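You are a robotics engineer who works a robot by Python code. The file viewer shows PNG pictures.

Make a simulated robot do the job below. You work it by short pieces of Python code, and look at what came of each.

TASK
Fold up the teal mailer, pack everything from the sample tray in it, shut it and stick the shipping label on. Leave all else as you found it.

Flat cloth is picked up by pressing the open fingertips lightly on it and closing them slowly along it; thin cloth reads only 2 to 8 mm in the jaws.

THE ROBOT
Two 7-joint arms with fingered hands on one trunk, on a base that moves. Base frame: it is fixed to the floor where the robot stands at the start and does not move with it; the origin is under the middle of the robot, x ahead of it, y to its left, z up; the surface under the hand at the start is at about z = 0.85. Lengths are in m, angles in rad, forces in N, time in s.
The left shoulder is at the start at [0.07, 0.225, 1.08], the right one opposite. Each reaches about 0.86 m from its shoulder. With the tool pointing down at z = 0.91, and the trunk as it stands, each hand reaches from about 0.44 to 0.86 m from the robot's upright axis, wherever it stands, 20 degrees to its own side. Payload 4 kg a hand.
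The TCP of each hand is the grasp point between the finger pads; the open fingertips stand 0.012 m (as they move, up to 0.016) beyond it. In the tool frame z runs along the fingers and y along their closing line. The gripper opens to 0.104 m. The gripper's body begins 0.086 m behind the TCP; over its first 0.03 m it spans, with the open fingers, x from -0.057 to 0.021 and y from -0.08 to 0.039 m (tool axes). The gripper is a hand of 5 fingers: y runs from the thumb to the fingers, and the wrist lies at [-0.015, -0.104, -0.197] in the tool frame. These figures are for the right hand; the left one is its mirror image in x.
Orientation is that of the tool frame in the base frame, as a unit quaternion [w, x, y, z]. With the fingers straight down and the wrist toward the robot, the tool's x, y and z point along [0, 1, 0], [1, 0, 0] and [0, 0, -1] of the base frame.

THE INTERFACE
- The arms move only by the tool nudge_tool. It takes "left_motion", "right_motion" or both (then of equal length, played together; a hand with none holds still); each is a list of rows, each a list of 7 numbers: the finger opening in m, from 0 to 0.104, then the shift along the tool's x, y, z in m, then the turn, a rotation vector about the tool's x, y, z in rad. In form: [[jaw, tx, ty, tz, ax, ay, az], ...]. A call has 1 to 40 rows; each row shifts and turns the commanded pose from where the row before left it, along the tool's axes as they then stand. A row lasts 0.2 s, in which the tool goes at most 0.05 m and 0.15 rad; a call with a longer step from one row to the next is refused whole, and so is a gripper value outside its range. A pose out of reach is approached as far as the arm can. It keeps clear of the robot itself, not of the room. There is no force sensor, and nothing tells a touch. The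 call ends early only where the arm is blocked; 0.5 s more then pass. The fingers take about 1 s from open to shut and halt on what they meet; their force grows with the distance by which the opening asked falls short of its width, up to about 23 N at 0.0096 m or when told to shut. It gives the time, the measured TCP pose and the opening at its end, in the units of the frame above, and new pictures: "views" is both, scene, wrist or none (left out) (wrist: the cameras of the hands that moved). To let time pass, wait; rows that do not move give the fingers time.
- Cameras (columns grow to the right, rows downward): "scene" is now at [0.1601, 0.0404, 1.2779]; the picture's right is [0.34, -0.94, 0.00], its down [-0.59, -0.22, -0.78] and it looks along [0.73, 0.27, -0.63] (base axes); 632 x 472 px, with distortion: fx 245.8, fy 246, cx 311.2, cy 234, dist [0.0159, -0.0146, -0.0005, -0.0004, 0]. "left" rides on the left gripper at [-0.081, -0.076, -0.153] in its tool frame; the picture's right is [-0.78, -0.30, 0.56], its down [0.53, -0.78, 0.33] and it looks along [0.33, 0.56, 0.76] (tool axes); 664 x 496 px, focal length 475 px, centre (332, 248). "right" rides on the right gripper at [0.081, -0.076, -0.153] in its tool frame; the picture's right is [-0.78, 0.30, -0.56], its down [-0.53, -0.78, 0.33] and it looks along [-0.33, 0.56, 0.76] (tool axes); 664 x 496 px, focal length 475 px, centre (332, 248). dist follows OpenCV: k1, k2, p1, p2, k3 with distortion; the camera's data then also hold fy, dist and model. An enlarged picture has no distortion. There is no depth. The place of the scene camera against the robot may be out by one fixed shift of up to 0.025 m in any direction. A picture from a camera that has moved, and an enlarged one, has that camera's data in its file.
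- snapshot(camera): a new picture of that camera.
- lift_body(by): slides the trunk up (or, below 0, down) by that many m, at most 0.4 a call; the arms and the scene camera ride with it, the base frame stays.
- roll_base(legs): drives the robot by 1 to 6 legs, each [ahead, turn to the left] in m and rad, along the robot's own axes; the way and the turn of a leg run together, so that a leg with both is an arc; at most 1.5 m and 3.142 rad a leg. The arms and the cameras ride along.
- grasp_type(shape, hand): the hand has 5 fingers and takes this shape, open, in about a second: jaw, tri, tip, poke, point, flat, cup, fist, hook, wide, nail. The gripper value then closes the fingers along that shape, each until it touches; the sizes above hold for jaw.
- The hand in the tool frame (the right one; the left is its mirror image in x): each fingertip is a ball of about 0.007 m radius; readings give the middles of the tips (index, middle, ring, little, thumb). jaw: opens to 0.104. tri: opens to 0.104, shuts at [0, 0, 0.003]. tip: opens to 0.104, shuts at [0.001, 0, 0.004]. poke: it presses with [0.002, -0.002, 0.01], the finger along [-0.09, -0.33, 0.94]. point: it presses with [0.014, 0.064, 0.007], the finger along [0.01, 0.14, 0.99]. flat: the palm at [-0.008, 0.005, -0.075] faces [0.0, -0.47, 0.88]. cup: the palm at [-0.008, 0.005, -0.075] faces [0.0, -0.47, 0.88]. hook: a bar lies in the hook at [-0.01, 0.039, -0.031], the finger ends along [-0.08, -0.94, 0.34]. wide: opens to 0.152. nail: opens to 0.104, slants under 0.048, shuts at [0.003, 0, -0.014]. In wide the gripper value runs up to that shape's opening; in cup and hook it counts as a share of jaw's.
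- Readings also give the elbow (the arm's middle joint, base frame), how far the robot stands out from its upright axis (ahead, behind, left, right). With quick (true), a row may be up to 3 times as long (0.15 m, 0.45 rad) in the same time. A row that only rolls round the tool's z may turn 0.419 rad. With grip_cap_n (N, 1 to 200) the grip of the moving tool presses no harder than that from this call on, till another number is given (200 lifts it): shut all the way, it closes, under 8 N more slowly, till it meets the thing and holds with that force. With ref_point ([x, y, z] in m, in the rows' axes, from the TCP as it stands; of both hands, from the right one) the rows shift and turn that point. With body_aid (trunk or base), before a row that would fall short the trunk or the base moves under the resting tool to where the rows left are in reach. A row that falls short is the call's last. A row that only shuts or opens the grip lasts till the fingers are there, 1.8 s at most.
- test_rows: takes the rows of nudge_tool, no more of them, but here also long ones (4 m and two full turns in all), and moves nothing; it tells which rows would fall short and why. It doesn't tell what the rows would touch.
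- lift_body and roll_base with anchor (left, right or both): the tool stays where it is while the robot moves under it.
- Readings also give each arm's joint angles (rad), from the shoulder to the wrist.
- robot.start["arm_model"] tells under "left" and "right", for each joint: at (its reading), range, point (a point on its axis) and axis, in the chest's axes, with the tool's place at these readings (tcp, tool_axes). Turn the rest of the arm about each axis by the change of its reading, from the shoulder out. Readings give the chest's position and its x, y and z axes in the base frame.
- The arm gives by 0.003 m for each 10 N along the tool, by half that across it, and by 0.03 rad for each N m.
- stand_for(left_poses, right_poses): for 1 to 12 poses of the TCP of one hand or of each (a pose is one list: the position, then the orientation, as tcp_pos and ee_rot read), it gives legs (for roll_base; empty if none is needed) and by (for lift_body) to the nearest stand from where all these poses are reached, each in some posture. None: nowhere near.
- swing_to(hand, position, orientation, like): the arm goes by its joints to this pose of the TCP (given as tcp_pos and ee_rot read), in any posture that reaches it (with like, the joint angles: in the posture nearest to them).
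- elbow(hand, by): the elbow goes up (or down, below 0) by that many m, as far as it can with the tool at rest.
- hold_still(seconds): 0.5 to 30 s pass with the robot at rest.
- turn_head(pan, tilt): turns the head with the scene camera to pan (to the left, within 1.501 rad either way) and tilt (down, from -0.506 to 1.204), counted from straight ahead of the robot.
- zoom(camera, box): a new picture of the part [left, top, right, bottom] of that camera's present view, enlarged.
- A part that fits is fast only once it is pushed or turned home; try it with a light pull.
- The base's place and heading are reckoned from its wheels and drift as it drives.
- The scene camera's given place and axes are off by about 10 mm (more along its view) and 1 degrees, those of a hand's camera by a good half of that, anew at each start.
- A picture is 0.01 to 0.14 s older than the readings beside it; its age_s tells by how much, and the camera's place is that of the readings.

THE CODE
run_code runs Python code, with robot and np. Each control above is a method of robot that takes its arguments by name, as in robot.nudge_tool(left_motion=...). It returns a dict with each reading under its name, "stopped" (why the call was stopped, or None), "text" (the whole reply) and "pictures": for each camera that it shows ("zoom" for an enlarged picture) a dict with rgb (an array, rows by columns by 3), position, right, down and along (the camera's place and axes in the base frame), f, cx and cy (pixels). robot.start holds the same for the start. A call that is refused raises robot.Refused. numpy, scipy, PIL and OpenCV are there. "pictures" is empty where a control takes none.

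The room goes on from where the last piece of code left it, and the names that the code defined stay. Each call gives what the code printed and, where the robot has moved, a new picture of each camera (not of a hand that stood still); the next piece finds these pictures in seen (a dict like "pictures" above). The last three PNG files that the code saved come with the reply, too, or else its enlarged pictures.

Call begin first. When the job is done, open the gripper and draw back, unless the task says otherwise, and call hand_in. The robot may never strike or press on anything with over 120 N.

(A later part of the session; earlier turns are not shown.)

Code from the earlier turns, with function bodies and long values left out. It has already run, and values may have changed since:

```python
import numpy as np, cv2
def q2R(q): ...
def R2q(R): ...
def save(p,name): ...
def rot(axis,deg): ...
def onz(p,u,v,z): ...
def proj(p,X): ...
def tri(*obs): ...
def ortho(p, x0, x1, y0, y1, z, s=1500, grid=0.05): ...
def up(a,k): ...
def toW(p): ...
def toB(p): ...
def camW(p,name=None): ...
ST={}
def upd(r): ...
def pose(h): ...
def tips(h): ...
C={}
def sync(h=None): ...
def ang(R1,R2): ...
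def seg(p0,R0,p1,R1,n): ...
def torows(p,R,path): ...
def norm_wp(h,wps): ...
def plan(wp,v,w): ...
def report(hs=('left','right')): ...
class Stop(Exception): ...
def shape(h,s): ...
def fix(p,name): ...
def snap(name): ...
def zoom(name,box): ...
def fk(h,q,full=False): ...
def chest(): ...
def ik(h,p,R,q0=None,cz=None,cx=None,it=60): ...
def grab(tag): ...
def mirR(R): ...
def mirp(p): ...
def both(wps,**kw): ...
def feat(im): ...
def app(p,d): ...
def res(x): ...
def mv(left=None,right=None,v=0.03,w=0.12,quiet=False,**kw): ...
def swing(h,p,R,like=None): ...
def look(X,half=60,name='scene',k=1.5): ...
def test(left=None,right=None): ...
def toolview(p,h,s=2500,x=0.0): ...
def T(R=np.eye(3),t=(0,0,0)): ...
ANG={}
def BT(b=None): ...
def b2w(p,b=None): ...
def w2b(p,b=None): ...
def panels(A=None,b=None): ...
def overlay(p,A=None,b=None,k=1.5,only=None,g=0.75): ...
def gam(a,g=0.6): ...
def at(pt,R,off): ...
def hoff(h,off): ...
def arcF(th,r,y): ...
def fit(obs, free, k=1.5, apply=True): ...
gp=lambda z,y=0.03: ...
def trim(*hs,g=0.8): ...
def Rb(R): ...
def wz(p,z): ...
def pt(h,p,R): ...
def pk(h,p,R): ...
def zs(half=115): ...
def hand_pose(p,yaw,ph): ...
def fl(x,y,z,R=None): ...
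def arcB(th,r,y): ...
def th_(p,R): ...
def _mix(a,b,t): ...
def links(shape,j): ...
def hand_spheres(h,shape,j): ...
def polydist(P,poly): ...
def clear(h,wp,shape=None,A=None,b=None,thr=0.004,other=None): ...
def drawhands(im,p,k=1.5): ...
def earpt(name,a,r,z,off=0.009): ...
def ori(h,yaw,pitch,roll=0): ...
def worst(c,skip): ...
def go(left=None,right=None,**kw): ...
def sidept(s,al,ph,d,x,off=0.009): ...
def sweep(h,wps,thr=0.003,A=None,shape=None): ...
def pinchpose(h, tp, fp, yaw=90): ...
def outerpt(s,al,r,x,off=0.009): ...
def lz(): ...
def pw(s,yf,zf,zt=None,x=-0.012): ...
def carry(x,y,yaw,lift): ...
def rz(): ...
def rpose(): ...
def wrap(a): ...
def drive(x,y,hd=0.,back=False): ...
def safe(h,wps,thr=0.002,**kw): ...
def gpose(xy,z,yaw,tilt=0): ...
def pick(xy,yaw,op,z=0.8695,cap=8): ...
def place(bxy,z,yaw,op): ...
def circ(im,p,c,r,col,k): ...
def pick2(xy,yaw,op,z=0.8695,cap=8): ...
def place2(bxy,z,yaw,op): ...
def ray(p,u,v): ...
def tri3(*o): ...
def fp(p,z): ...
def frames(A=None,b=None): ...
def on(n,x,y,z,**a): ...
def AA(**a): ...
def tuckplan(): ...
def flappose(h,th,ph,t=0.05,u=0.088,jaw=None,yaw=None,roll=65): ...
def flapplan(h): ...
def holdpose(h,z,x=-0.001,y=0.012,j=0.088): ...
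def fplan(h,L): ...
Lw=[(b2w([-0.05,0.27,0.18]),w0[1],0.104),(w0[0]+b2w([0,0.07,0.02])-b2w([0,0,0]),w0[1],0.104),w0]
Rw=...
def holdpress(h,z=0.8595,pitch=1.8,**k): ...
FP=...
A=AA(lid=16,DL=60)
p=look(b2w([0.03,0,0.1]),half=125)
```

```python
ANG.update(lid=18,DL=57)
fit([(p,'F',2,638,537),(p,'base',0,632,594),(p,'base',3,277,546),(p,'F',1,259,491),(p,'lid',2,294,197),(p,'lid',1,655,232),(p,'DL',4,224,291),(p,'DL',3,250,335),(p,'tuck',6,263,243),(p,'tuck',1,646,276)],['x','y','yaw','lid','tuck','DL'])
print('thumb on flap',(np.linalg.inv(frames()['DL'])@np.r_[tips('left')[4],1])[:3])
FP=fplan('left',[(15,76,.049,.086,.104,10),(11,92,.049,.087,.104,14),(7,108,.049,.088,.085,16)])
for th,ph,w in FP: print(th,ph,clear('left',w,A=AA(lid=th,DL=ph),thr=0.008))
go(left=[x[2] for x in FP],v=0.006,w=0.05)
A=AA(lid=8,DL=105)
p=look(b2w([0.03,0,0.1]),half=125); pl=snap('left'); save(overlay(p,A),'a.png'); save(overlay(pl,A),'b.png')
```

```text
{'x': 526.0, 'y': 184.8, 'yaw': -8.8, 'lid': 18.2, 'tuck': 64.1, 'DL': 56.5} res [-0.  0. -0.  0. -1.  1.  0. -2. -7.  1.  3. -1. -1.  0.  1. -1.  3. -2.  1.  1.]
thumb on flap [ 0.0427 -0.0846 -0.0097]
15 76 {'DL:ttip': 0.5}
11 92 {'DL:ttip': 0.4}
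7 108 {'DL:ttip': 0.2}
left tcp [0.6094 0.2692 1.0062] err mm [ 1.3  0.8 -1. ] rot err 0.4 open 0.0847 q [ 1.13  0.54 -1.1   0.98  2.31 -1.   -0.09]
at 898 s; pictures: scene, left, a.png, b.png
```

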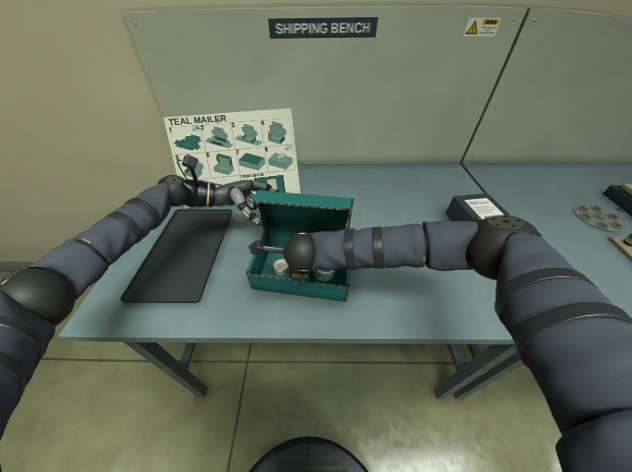

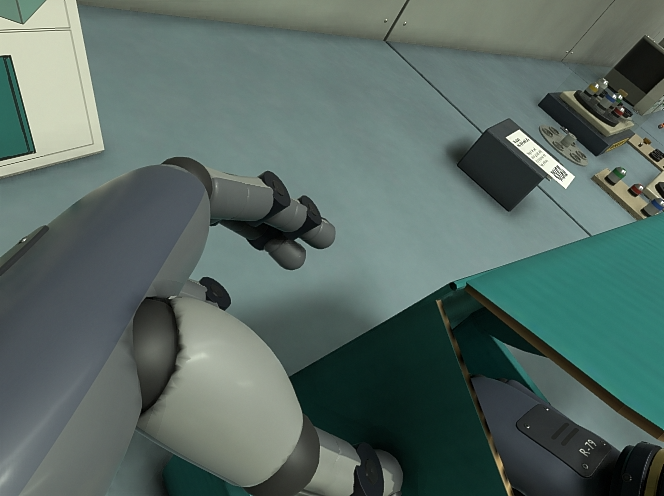

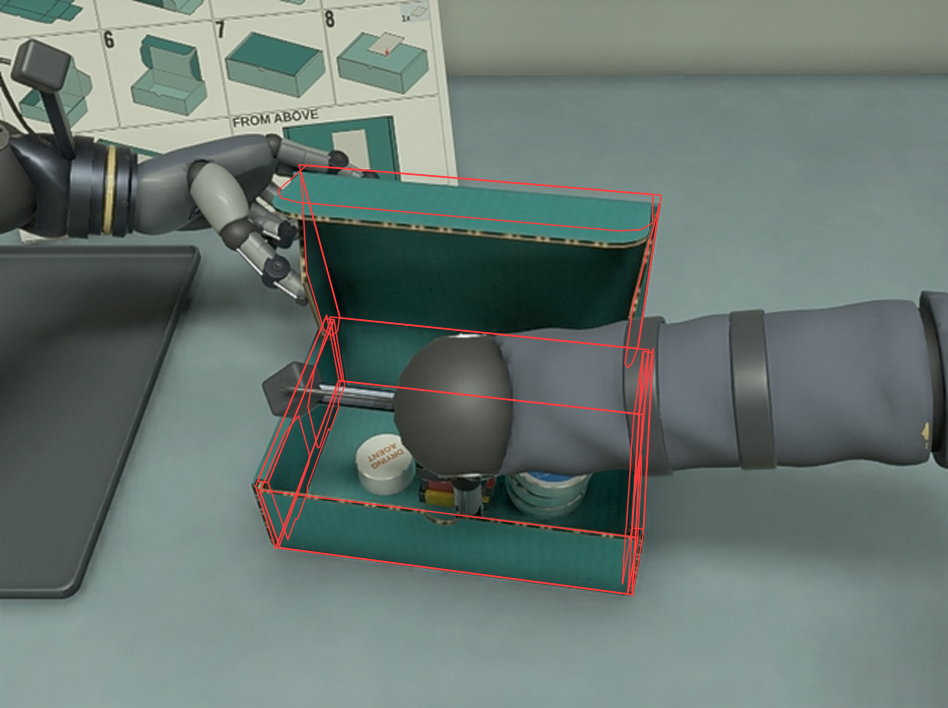

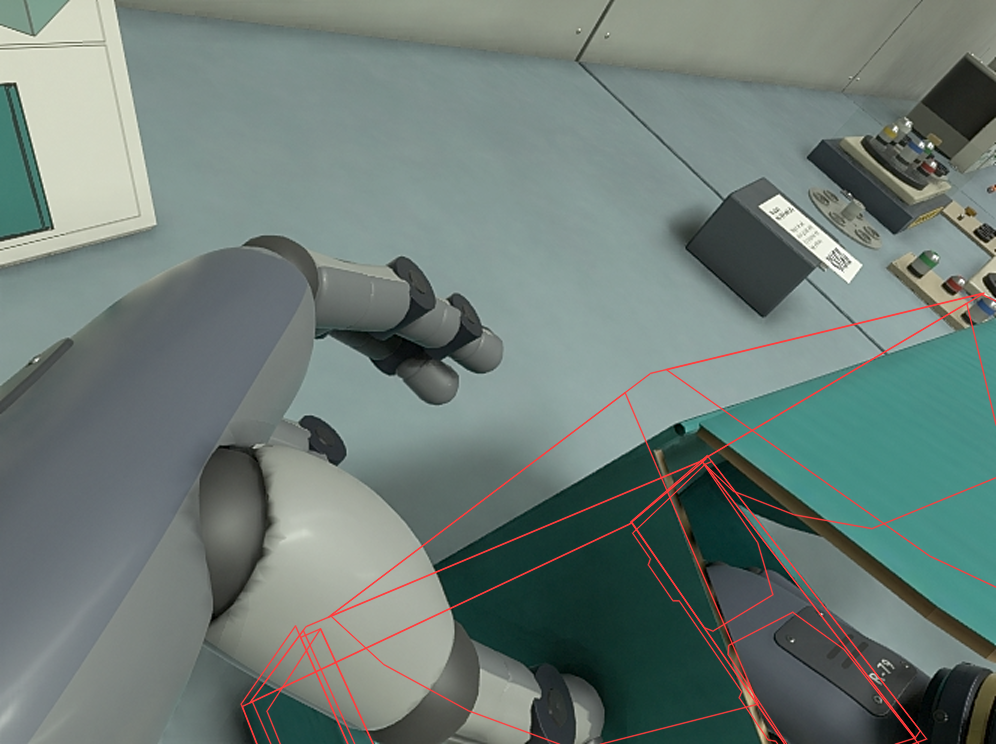

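```python
fit([(pl,'lid',2,678,424),(pl,'DL',5,657,452),(p,'lid',2,301,172),(p,'lid',1,657,203),(p,'DL',4,301,255),(p,'DL',3,319,326)],['lid','DL'])
print('thumb on flap',(np.linalg.inv(frames()['DL'])@np.r_[tips('left')[4],1])[:3])
FP=fplan('left',[(8,120,.047,.088,.062,12),(7,131,.047,.088,.046,8),(7,140,.047,.088,.033,4)])
for th,ph,w in FP: print(th,ph,clear('left',w,A=AA(lid=th,DL=ph),thr=0.005))
for x in FP: go(left=[x[2],None],v=0.005,w=0.04,quiet=True,grip_cap_n=20)
report(['left']); print(ST['left_fingertips'])
A=AA(lid=7,DL=137)
p=look(b2w([0.04,0.06,0.14]),half=70); pl=snap('left'); save(overlay(p,A),'a.png'); save(overlay(pl,A),'b.png')
```

```text
{'lid': 11.8, 'DL': 104.5} res [  1.   0.  -7. -12.  -7.   4.   3.   4.   2.  31.   3.  13.]
thumb on flap [ 0.0417 -0.0896 -0.0057]
8 120 {'DL:ttip': 0.1}
7 131 {'DL:ttip': 0.1}
7 140 {'lid:itip': 2.6, 'lid:mtip': 1.1, 'DL:ttip': 0.0}
left tcp [0.5964 0.2597 1.0075] err mm [ 2.4  0.6 -1.3] rot err 0.2 open 0.0302 q [ 1.09  0.7  -1.2   1.33  2.23 -0.62  0.17]
[[-0.0083, 0.0204, 0.0034], [0.008, 0.02, 0.0037], [0.0248, -0.0063, -0.0631], [0.0357, -0.006, -0.0696], [-0.0001, -0.0241, 0.0036]]
at 902 s; pictures: scene, left, a.png, b.png
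```

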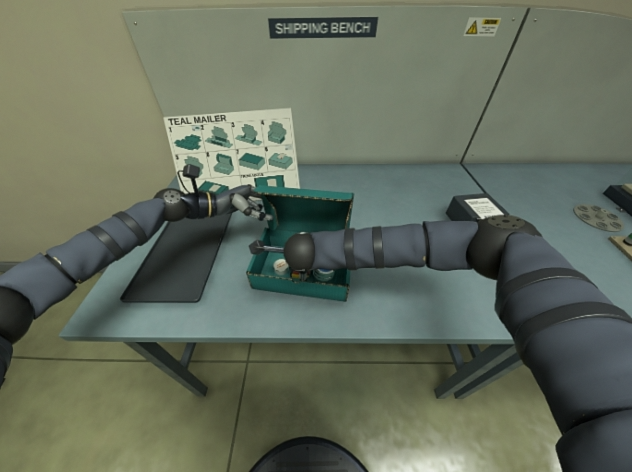

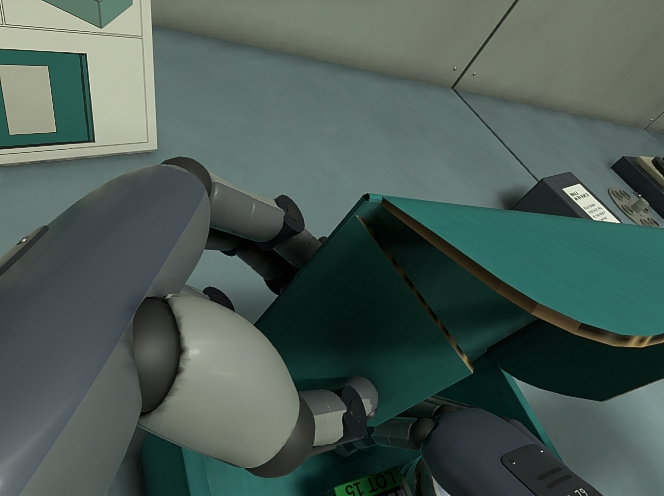

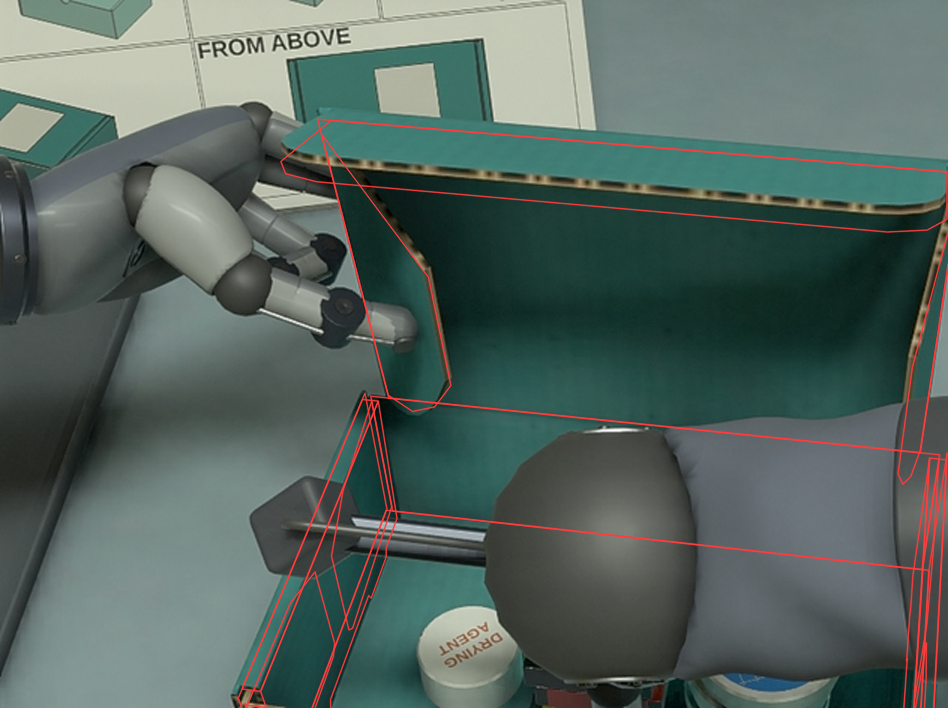

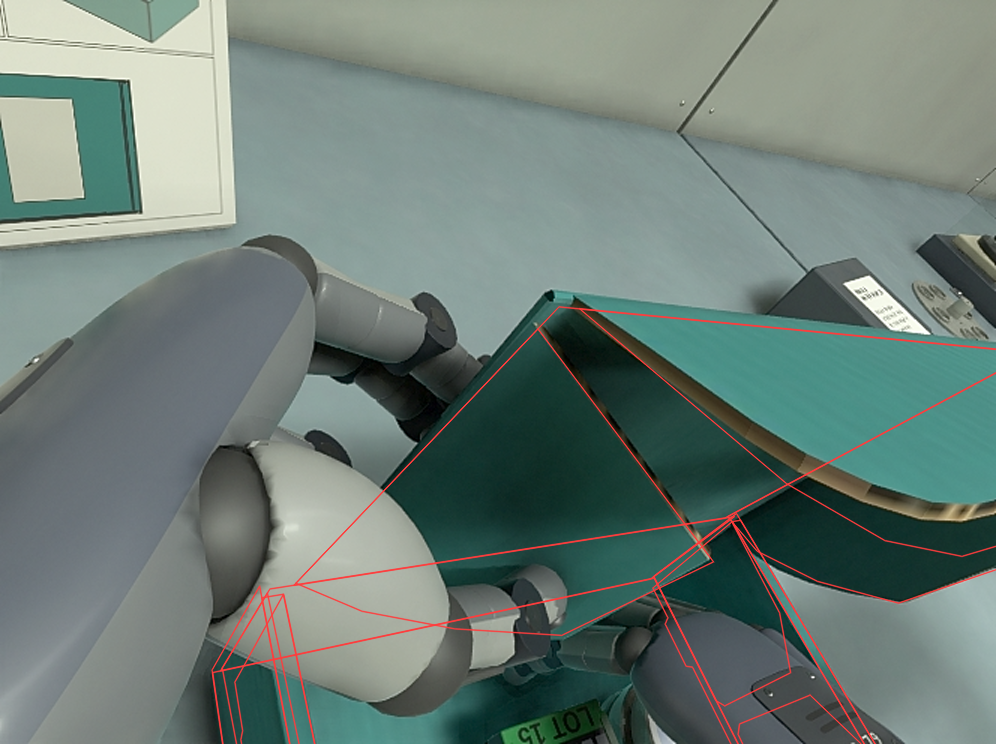

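```python
FP=fplan('left',[(6,128,.047,.088,.052,6),(6,112,.047,.088,.075,8),(6,95,.047,.088,.09,8),(6,75,.047,.088,.09,5)])
for x in FP: go(left=[x[2]],v=0.008,w=0.05,quiet=True)
go(left=[(C['left'][0]+[-0.04,0.06,0.02],None)],quiet=True)
ANG.update(lid=6,DL=95,tuck=61)
p=look(b2w([0.03,0,0.1]),half=115); pl=snap('left'); save(overlay(p),'a.png'); save(overlay(pl),'b.png')
```

```text
at 907 s; pictures: scene, left, a.png, b.png
```

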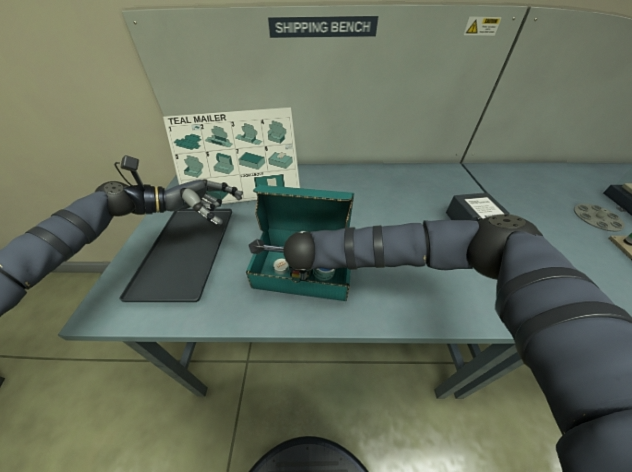

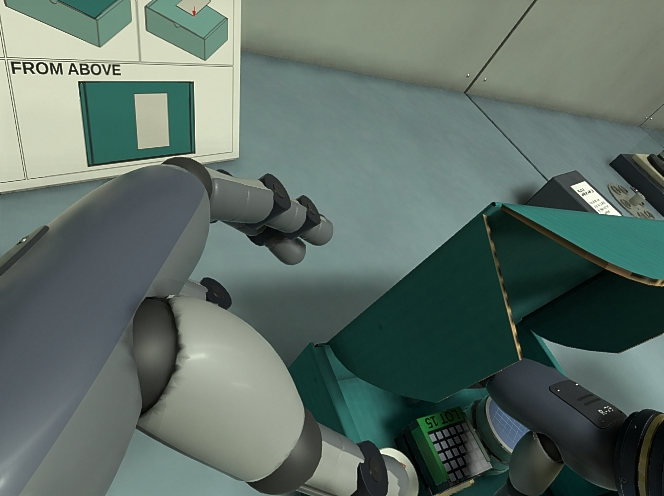

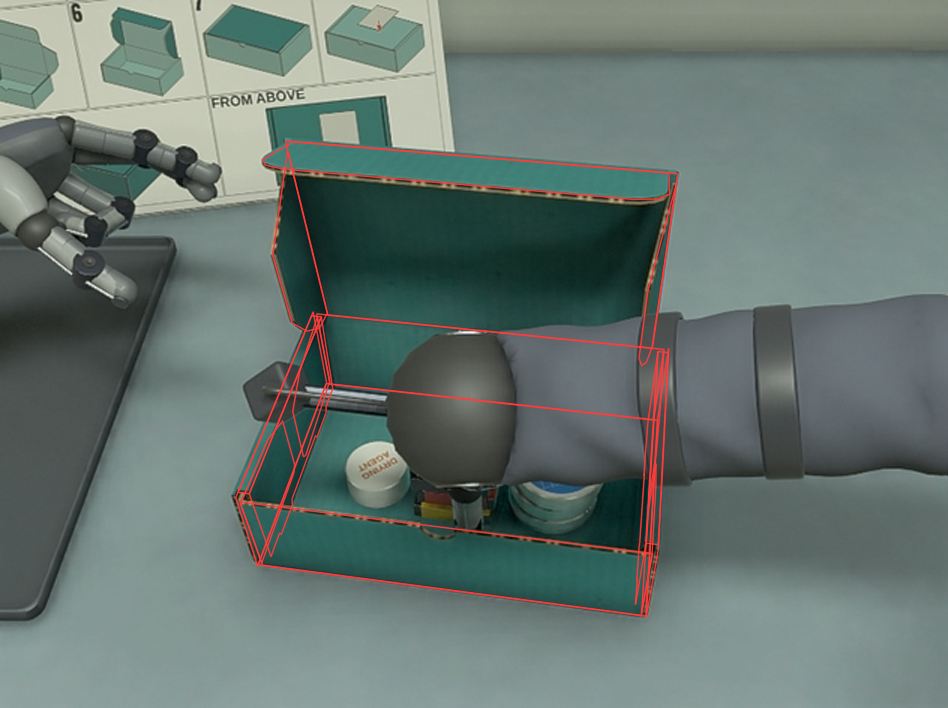

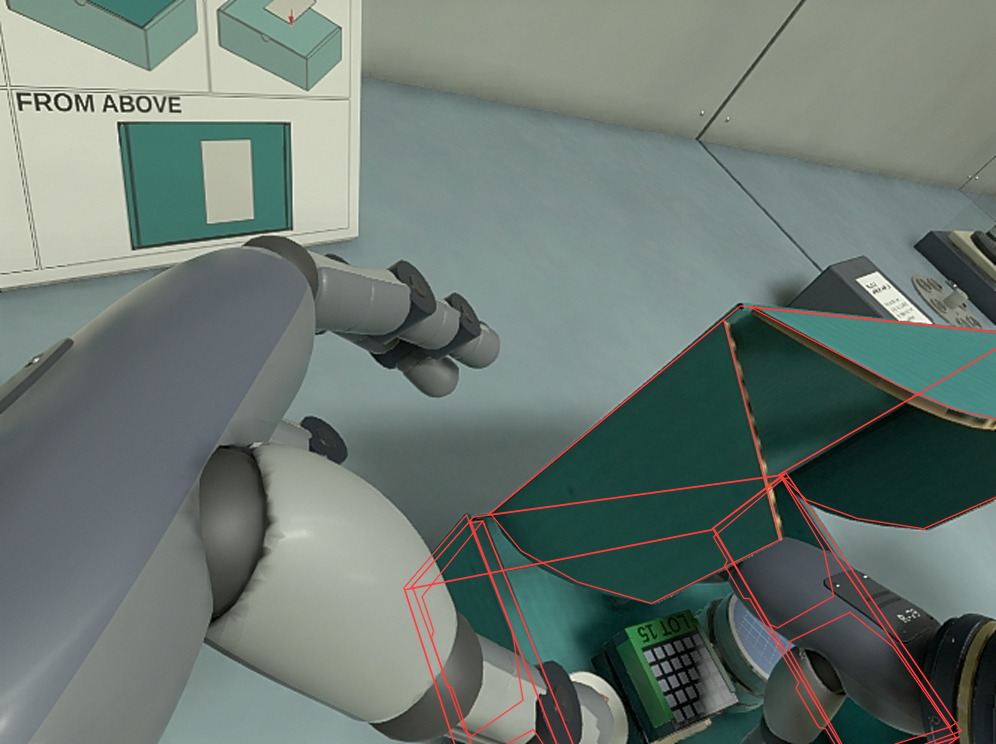

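```python
pc=C['right'][0].copy()
go(right=[(pc+[0,0,0.02],None)],v=0.006,quiet=True)
safe('right',[holdpose('right',0.91,x=-0.003),holdpose('right',0.955,x=-0.012),holdpose('right',0.965,x=-0.05),(b2w([-0.085,-0.06,0.13]),ori('right',5,0,0)),(b2w([-0.06,-0.21,0.17]),ori('right',10,0,15),0.104)],quiet=True)
upd(robot.lift_body(by=0.04)); sync(); report()
p=look(b2w([0.03,0,0.1]),half=115); save(overlay(p),'a.png')
FO=lambda j: np.array([-0.0025,0.0075+j/2,0.0038])
YC=-0.003
def lidpose(th,u,pitch,j=0.104,off=0.009):
    R=ori('right',0,pitch); return (at(on('lid',u,YC,-off,lid=th),R,FO(j)),R,j)
def cornerpose(th,al,u=0.105,r=0.044,fo=0.009,to=0.009):
    F=on('lid',u,YC,-fo,lid=th); Tt=on('tuck',r,YC,-to,lid=th,tuck=al); d=w2b(F)-w2b(Tt)
    j=np.hypot(d[0],d[2])-0.015; R=ori('right',0,np.degrees(np.arctan2(d[2],d[0]))); return (at(F,R,FO(j)),R,j)
for th,u,pi_ in [(3,.132,-22),(15,.13,-22),(30,.122,-22),(42,.114,-20),(55,.105,-15)]:
    w=lidpose(th,u,pi_); print(th,clear('right',w,A=AA(lid=th),thr=0.008),round(ik('right',w[0],w[1])[1],4))
for th,al in [(55,62),(55,80),(57,95),(60,104),(65,106),(70,104)]:
    w=cornerpose(th,al); print(th,al,round(w[2],3),np.round(w2b(on('tuck',.066,0,0,lid=th,tuck=al)),4),clear('right',w,A=AA(lid=th,tuck=al),thr=0.008),round(ik('right',w[0],w[1])[1],4))
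print('front wall top',w2b(panels()['F'][1]))
```

```text
left tcp [0.5878 0.364  1.0666] err mm [0. 0. 0.] rot err 0.0 open 0.0897 q [ 1.06  0.85 -1.1   1.26  2.37 -0.85  0.  ]
right tcp [ 0.4358 -0.0096  1.0636] err mm [0. 0. 0.] rot err 0.0 open 0.0989 q [ 1.51  1.22 -1.52  2.3   1.05 -1.1   1.29]
3 {'lid:i2': 2.2, 'lid:itip': 0.6, 'lid:mtip': 0.4, 'lid:rtip': 2.1, 'tuck:i2': 4.0, 'tuck:itip': 5.3} 0.0001
15 {'lid:i2': 5.5, 'lid:itip': 0.7, 'lid:mtip': 0.4, 'lid:rtip': 2.8} 0.0
30 {'lid:itip': 0.7, 'lid:mtip': 0.3, 'lid:rtip': 3.5} 0.0
42 {'lid:itip': 0.8, 'lid:mtip': 0.3, 'lid:rtip': 3.9} 0.0
55 {'lid:itip': 0.8, 'lid:mtip': 0.3, 'lid:rtip': 4.1} 0.0
55 62 0.076 [-0.1075 -0.      0.1312] {'lid:itip': 0.8, 'lid:mtip': 0.3, 'lid:rtip': 3.8, 'tuck:ttip': 1.1} 0.0
55 80 0.069 [-0.0953 -0.      0.1146] {'lid:itip': 0.7, 'lid:mtip': 0.3, 'lid:rtip': 3.5, 'tuck:ttip': 0.9} 0.0
57 95 0.063 [-0.0825 -0.      0.0986] {'lid:itip': 0.7, 'lid:mtip': 0.4, 'lid:rtip': 3.2, 'tuck:ttip': 0.8} 0.0
60 104 0.058 [-0.0739 -0.      0.0865] {'lid:itip': 0.7, 'lid:mtip': 0.4, 'lid:rtip': 3.1, 'tuck:ttip': 0.7} 0.0001
65 106 0.057 [-0.0722 -0.      0.0727] {'lid:itip': 0.7, 'lid:mtip': 0.4, 'lid:rtip': 3.0, 'tuck:ttip': 0.7} 0.0
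70 104 0.058 [-0.0739 -0.      0.0596] {'F:ttip': 2.7, 'lid:itip': 0.7, 'lid:mtip': 0.4, 'lid:rtip': 3.1, 'tuck:ttip': 0.7} 0.0
front wall top [-0.0828  0.121   0.0719]
at 913 s; pictures: scene, right, left, a.png
```

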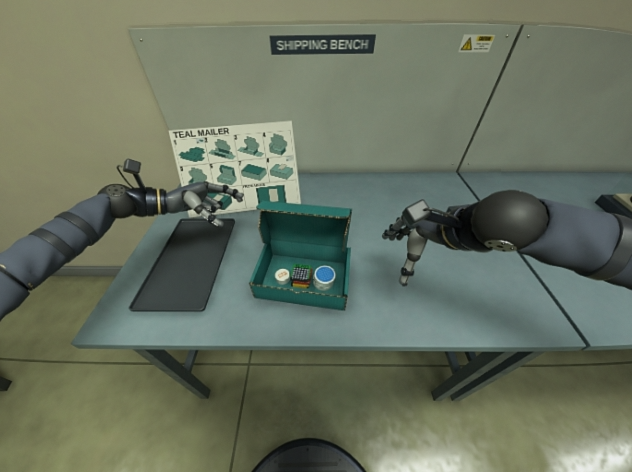

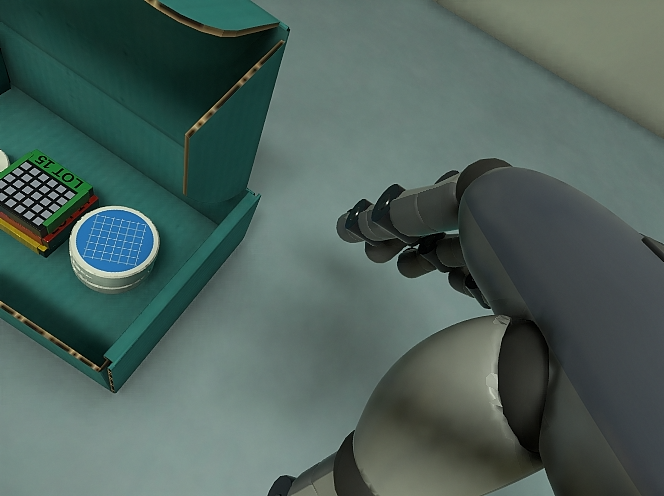

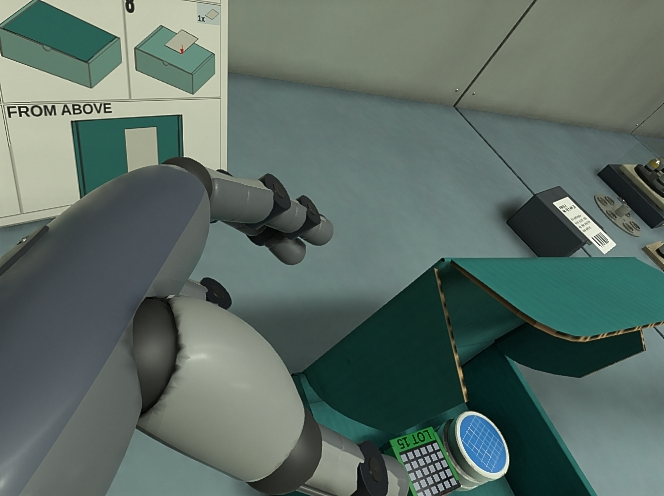

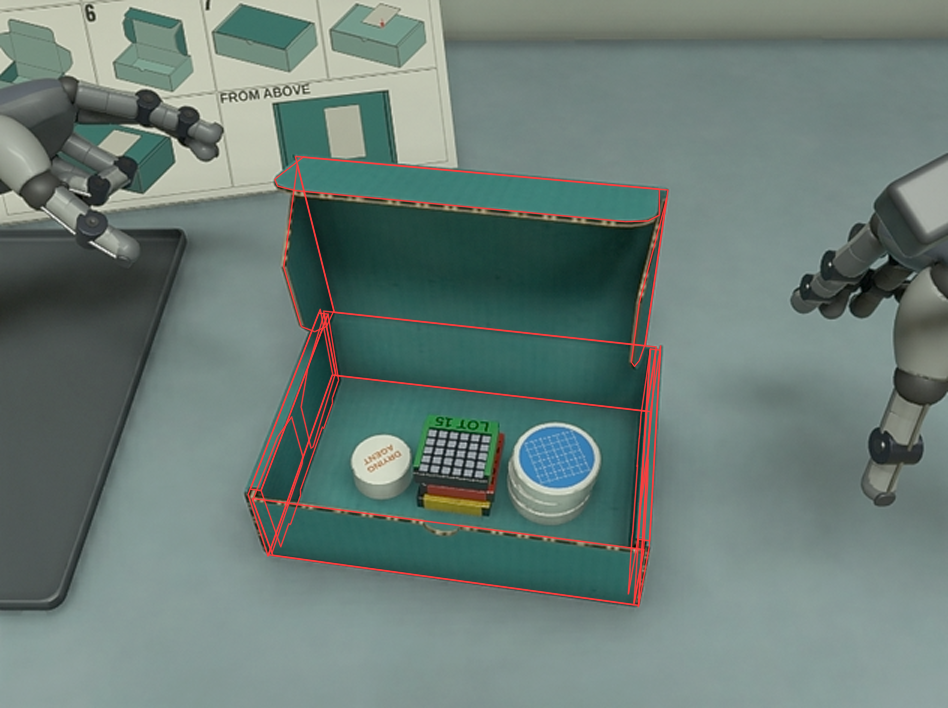

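```python
w0=lidpose(1,.132,-22,off=0.012)
Rw=[(np.array([0.50,0.0,1.17]),ori('right',0,-10,5),0.104),(w0[0]+[-0.01,0,0.10],w0[1]),w0]
print(sweep('right',Rw,thr=0.008))
safe('right',Rw,quiet=True); trim('right')
go(right=[lidpose(6,.132,-22),lidpose(15,.13,-22),lidpose(23,.126,-22),lidpose(32,.121,-22)],v=0.008,w=0.05)
A=AA(lid=31)
p=look(b2w([0.03,0,0.1]),half=115); pl=snap('left'); save(overlay(p,A),'a.png'); save(overlay(pl,A),'b.png')
```

```text
{'tuck:ttip': (7.7, '43/43')}
right tcp [0.5605 0.1793 1.0832] err mm [0.5 0.3 0.1] rot err 0.4 open 0.0989 q [ 1.64  0.22 -1.53  1.25  1.37 -1.55  1.2 ]
right tcp [0.4948 0.1874 1.0588] err mm [ 0.  -1.8  1. ] rot err 0.5 open 0.0965 q [ 1.61  0.29 -1.56  1.54  1.34 -1.56  1.43]
at 919 s; pictures: scene, right, a.png, b.png
```

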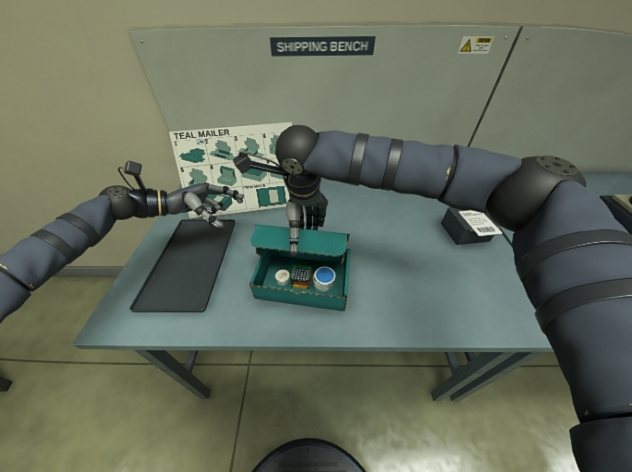

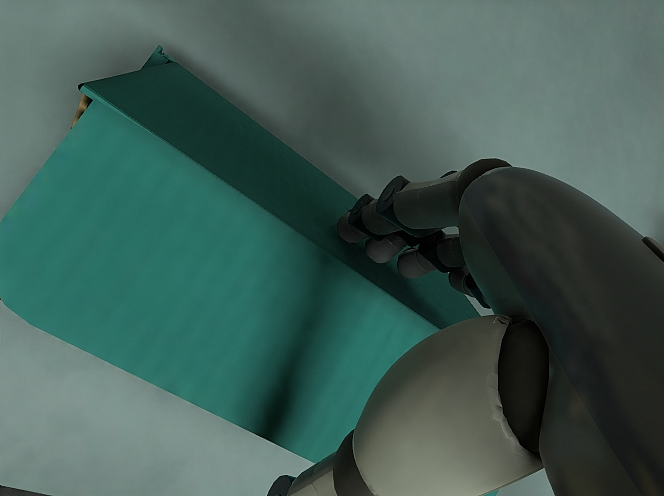

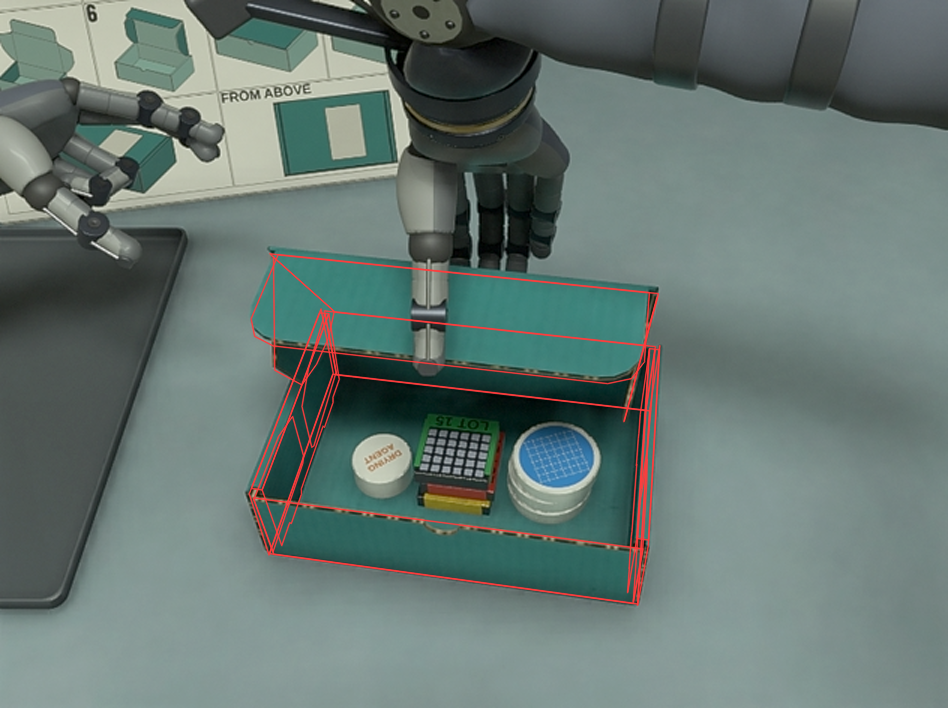

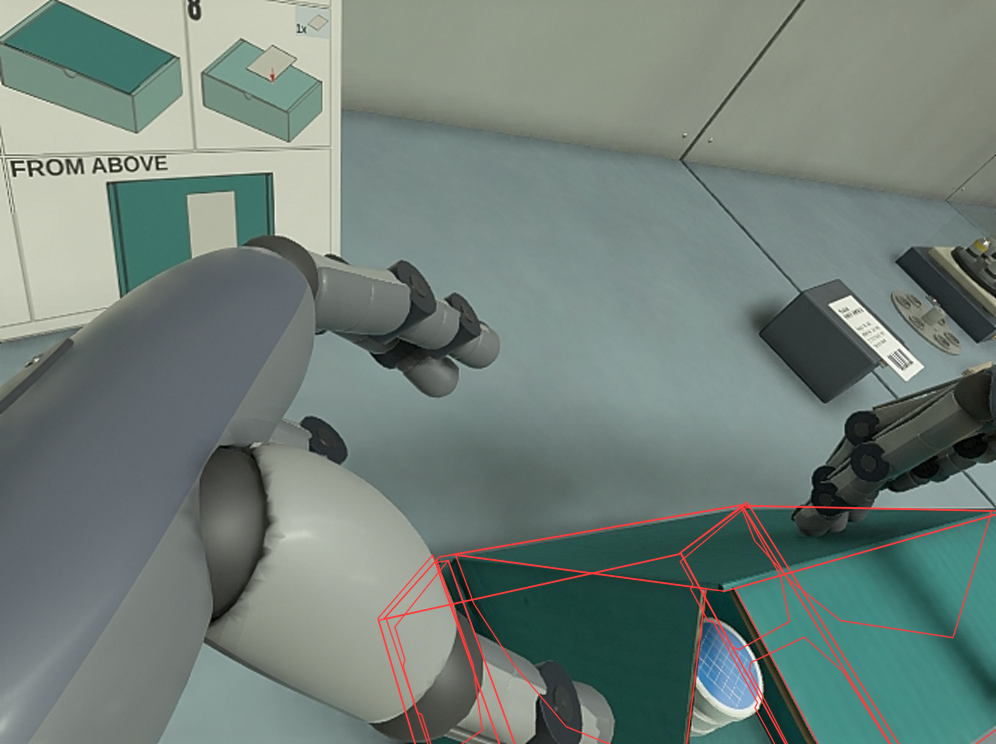

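```python
go(right=[lidpose(42,.114,-20),lidpose(56,.105,-15)],v=0.006,w=0.05)
ANG['lid']=55
p=look(b2w([0.0,0,0.08]),half=90); pr=snap('right'); save(overlay(p),'a.png'); save(gam(p['rgb'],.6),'b.png'); save(overlay(pr),'c.png')
def stoppose(off=0.0105,y=0.005,z=0.058,j=0.104,roll=40,yaw=0):
    R=ori('left',yaw,0,roll); return (at(b2w([0.08+off,y,z]),R,[0,-(0.0078+j/2),0.003]),R,j)
S=stoppose(); print(S[0],clear('left',S,thr=0.01),ik('left',S[0],S[1]))
S1=stoppose(off=0.03,y=0.06,z=0.13); S2=stoppose(off=0.02)
print(sweep('left',[S1,S2],thr=0.008),test(left=[S1,S2,S]))
```

```text
right tcp [0.4664 0.1926 1.0105] err mm [-0.8 -0.8  0.8] rot err 0.5 open 0.1014 q [ 1.56  0.31 -1.65  1.74  1.16 -1.51  1.63]
[0.6756 0.1686 0.9123] {'B:t2': 6.3, 'B:ttip': 2.2, 'lid:t2': 6.3, 'lid:ttip': 5.3} (array([ 1.2055,  0.2232, -1.5223,  0.7819,  1.8786, -0.4642,  0.2728]), np.float64(0.00019272090404015593))
{} ['every row is in reach']
at 922 s; pictures: scene, right, a.png, b.png, c.png
```

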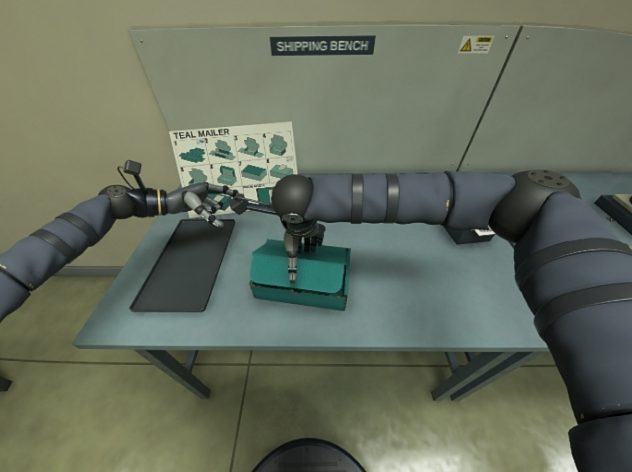

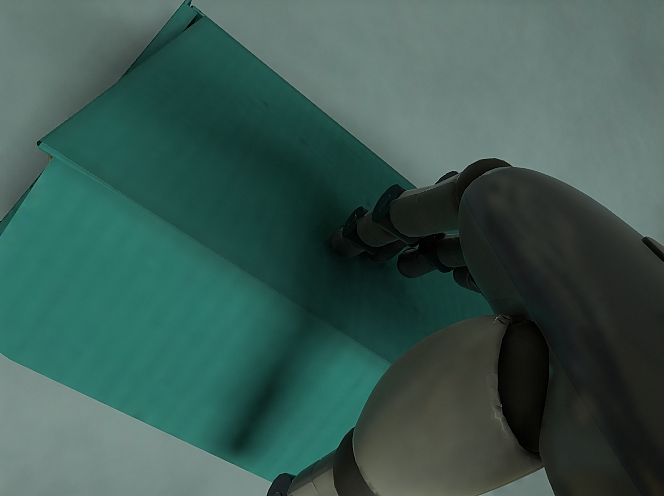

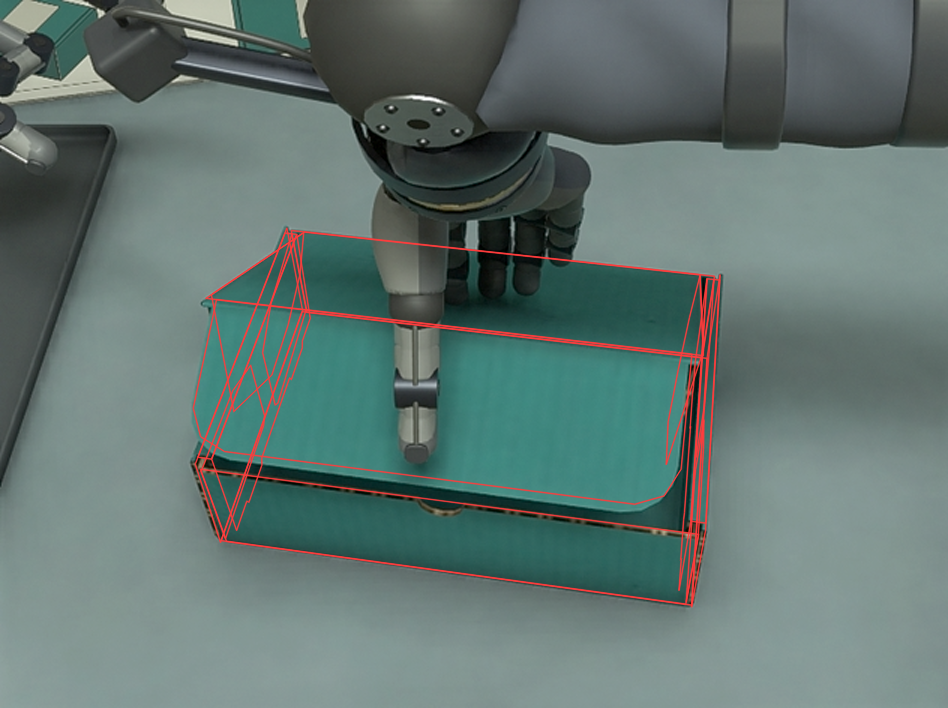

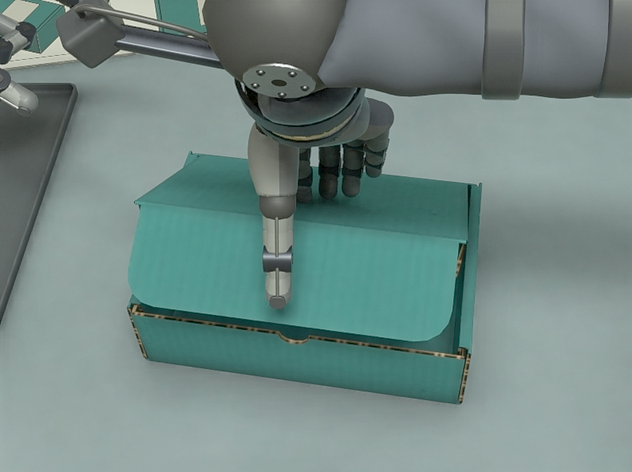

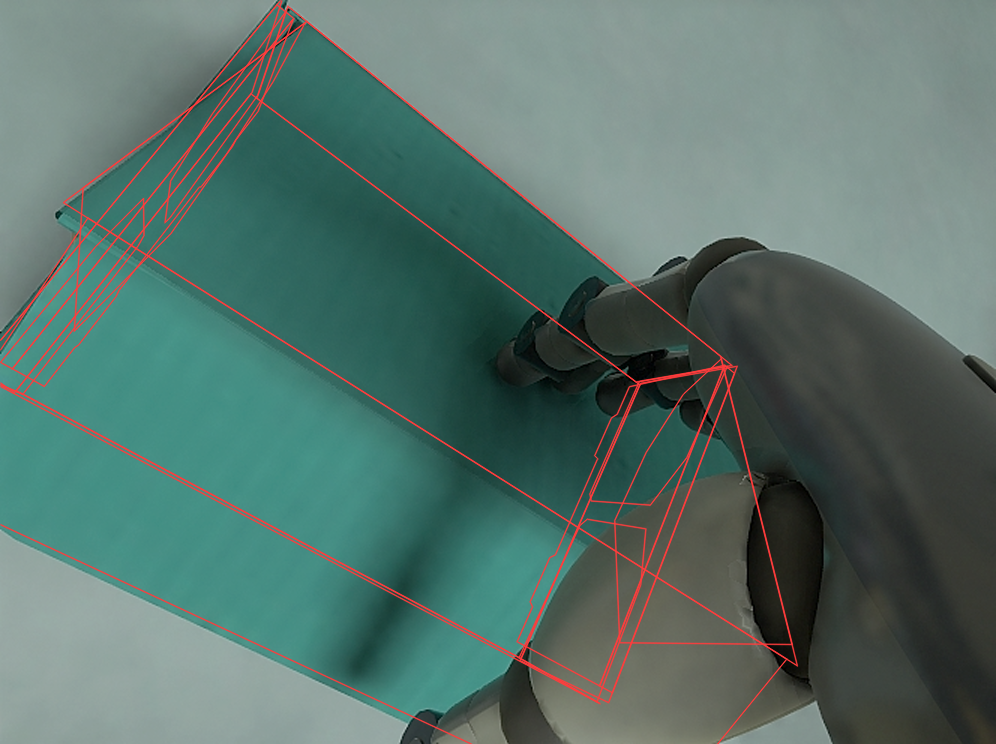

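```python
safe('left',[S1,S2],quiet=True); trim('left'); go(left=[stoppose(off=0.0095)],v=0.004)
print(w2b(tips('left')[4]))
ANG.update(lid=56,tuck=63)
w=cornerpose(56,63,to=0.012); go(right=[(w[0],w[1],w[2]),None,None],v=0.004,w=0.04)
for n,i in (('lid',0),('lid',1),('tuck',4)): print(n,(np.linalg.inv(frames()[n])@np.r_[tips('right')[i],1])[:3])
p=look(b2w([0.0,0,0.08]),half=90); save(overlay(p),'a.png')
```

```text
left tcp [0.6848 0.1678 0.9128] err mm [-0.2  0.6  0.5] rot err 0.2 open 0.0967 q [ 1.2   0.19 -1.49  0.72  1.89 -0.49  0.23]
left tcp [0.6745 0.1684 0.9127] err mm [-0.2 -0.4  0.4] rot err 0.2 open 0.0967 q [ 1.21  0.24 -1.53  0.81  1.85 -0.46  0.32]
[0.089  0.0057 0.0601]
right tcp [0.4785 0.1902 0.9991] err mm [ 0.4 -1.5 -0.1] rot err 0.3 open 0.0784 q [ 1.56  0.3  -1.72  1.8   0.98 -1.5   1.74]
lid [ 0.1056  0.0039 -0.0091]
lid [ 0.1045 -0.0128 -0.0096]
tuck [ 0.0451 -0.0019 -0.0138]
at 929 s; pictures: scene, right, left, a.png
```

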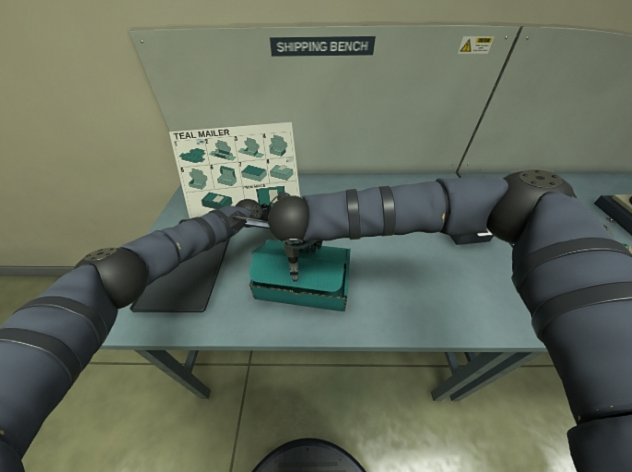

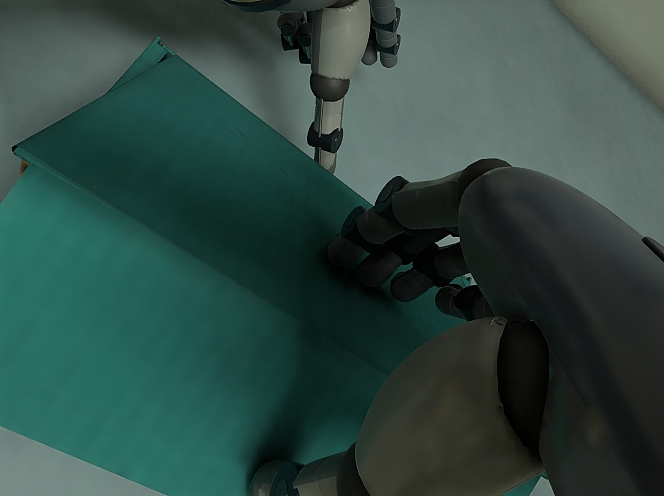

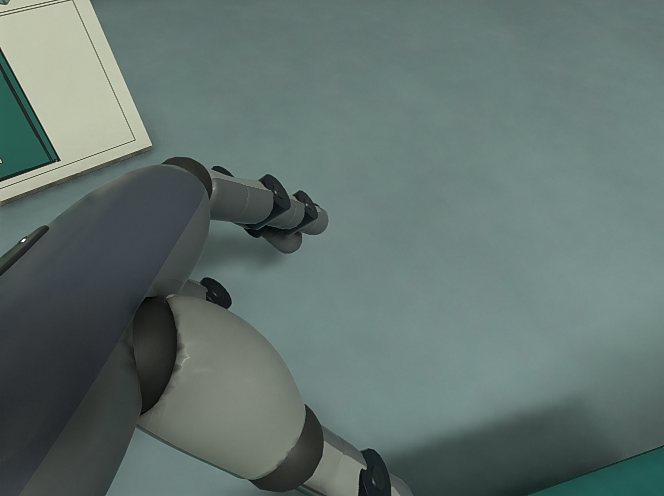

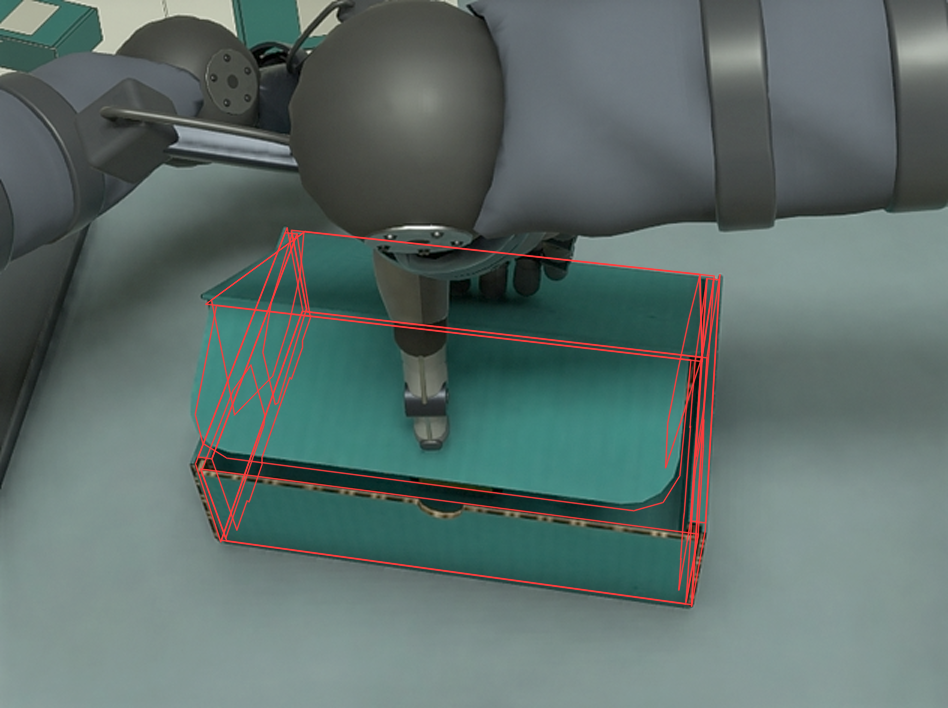

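```python
WP=[cornerpose(th,al) for th,al in [(56,71),(56,82),(57,93),(58,104)]]; print([round(w[2],4) for w in WP])
go(right=WP+[None],v=0.004,w=0.04); print(ST['right_fingertips'],ST['left_fingertips'][4])
ANG.update(lid=58,tuck=100)
p=look(b2w([-0.02,0,0.08]),half=90); pr=snap('right'); save(overlay(p),'a.png'); save(overlay(pr),'b.png')
```

```text
[np.float64(0.0729), np.float64(0.0686), np.float64(0.0636), np.float64(0.0579)]
right tcp [0.4842 0.1902 0.9823] err mm [-0.9 -0.5  1. ] rot err 0.3 open 0.0595 q [ 1.56  0.23 -1.91  1.94  0.57 -1.63  2.02]
[[0.0058, 0.0351, 0.0036], [-0.0117, 0.0361, 0.0041], [-0.0273, 0.0358, 0.0011], [-0.0423, 0.0365, -0.0122], [-0.0001, -0.0394, 0.0033]] [-0.0003, -0.0574, 0.0022]
at 935 s; pictures: scene, right, a.png, b.png
```

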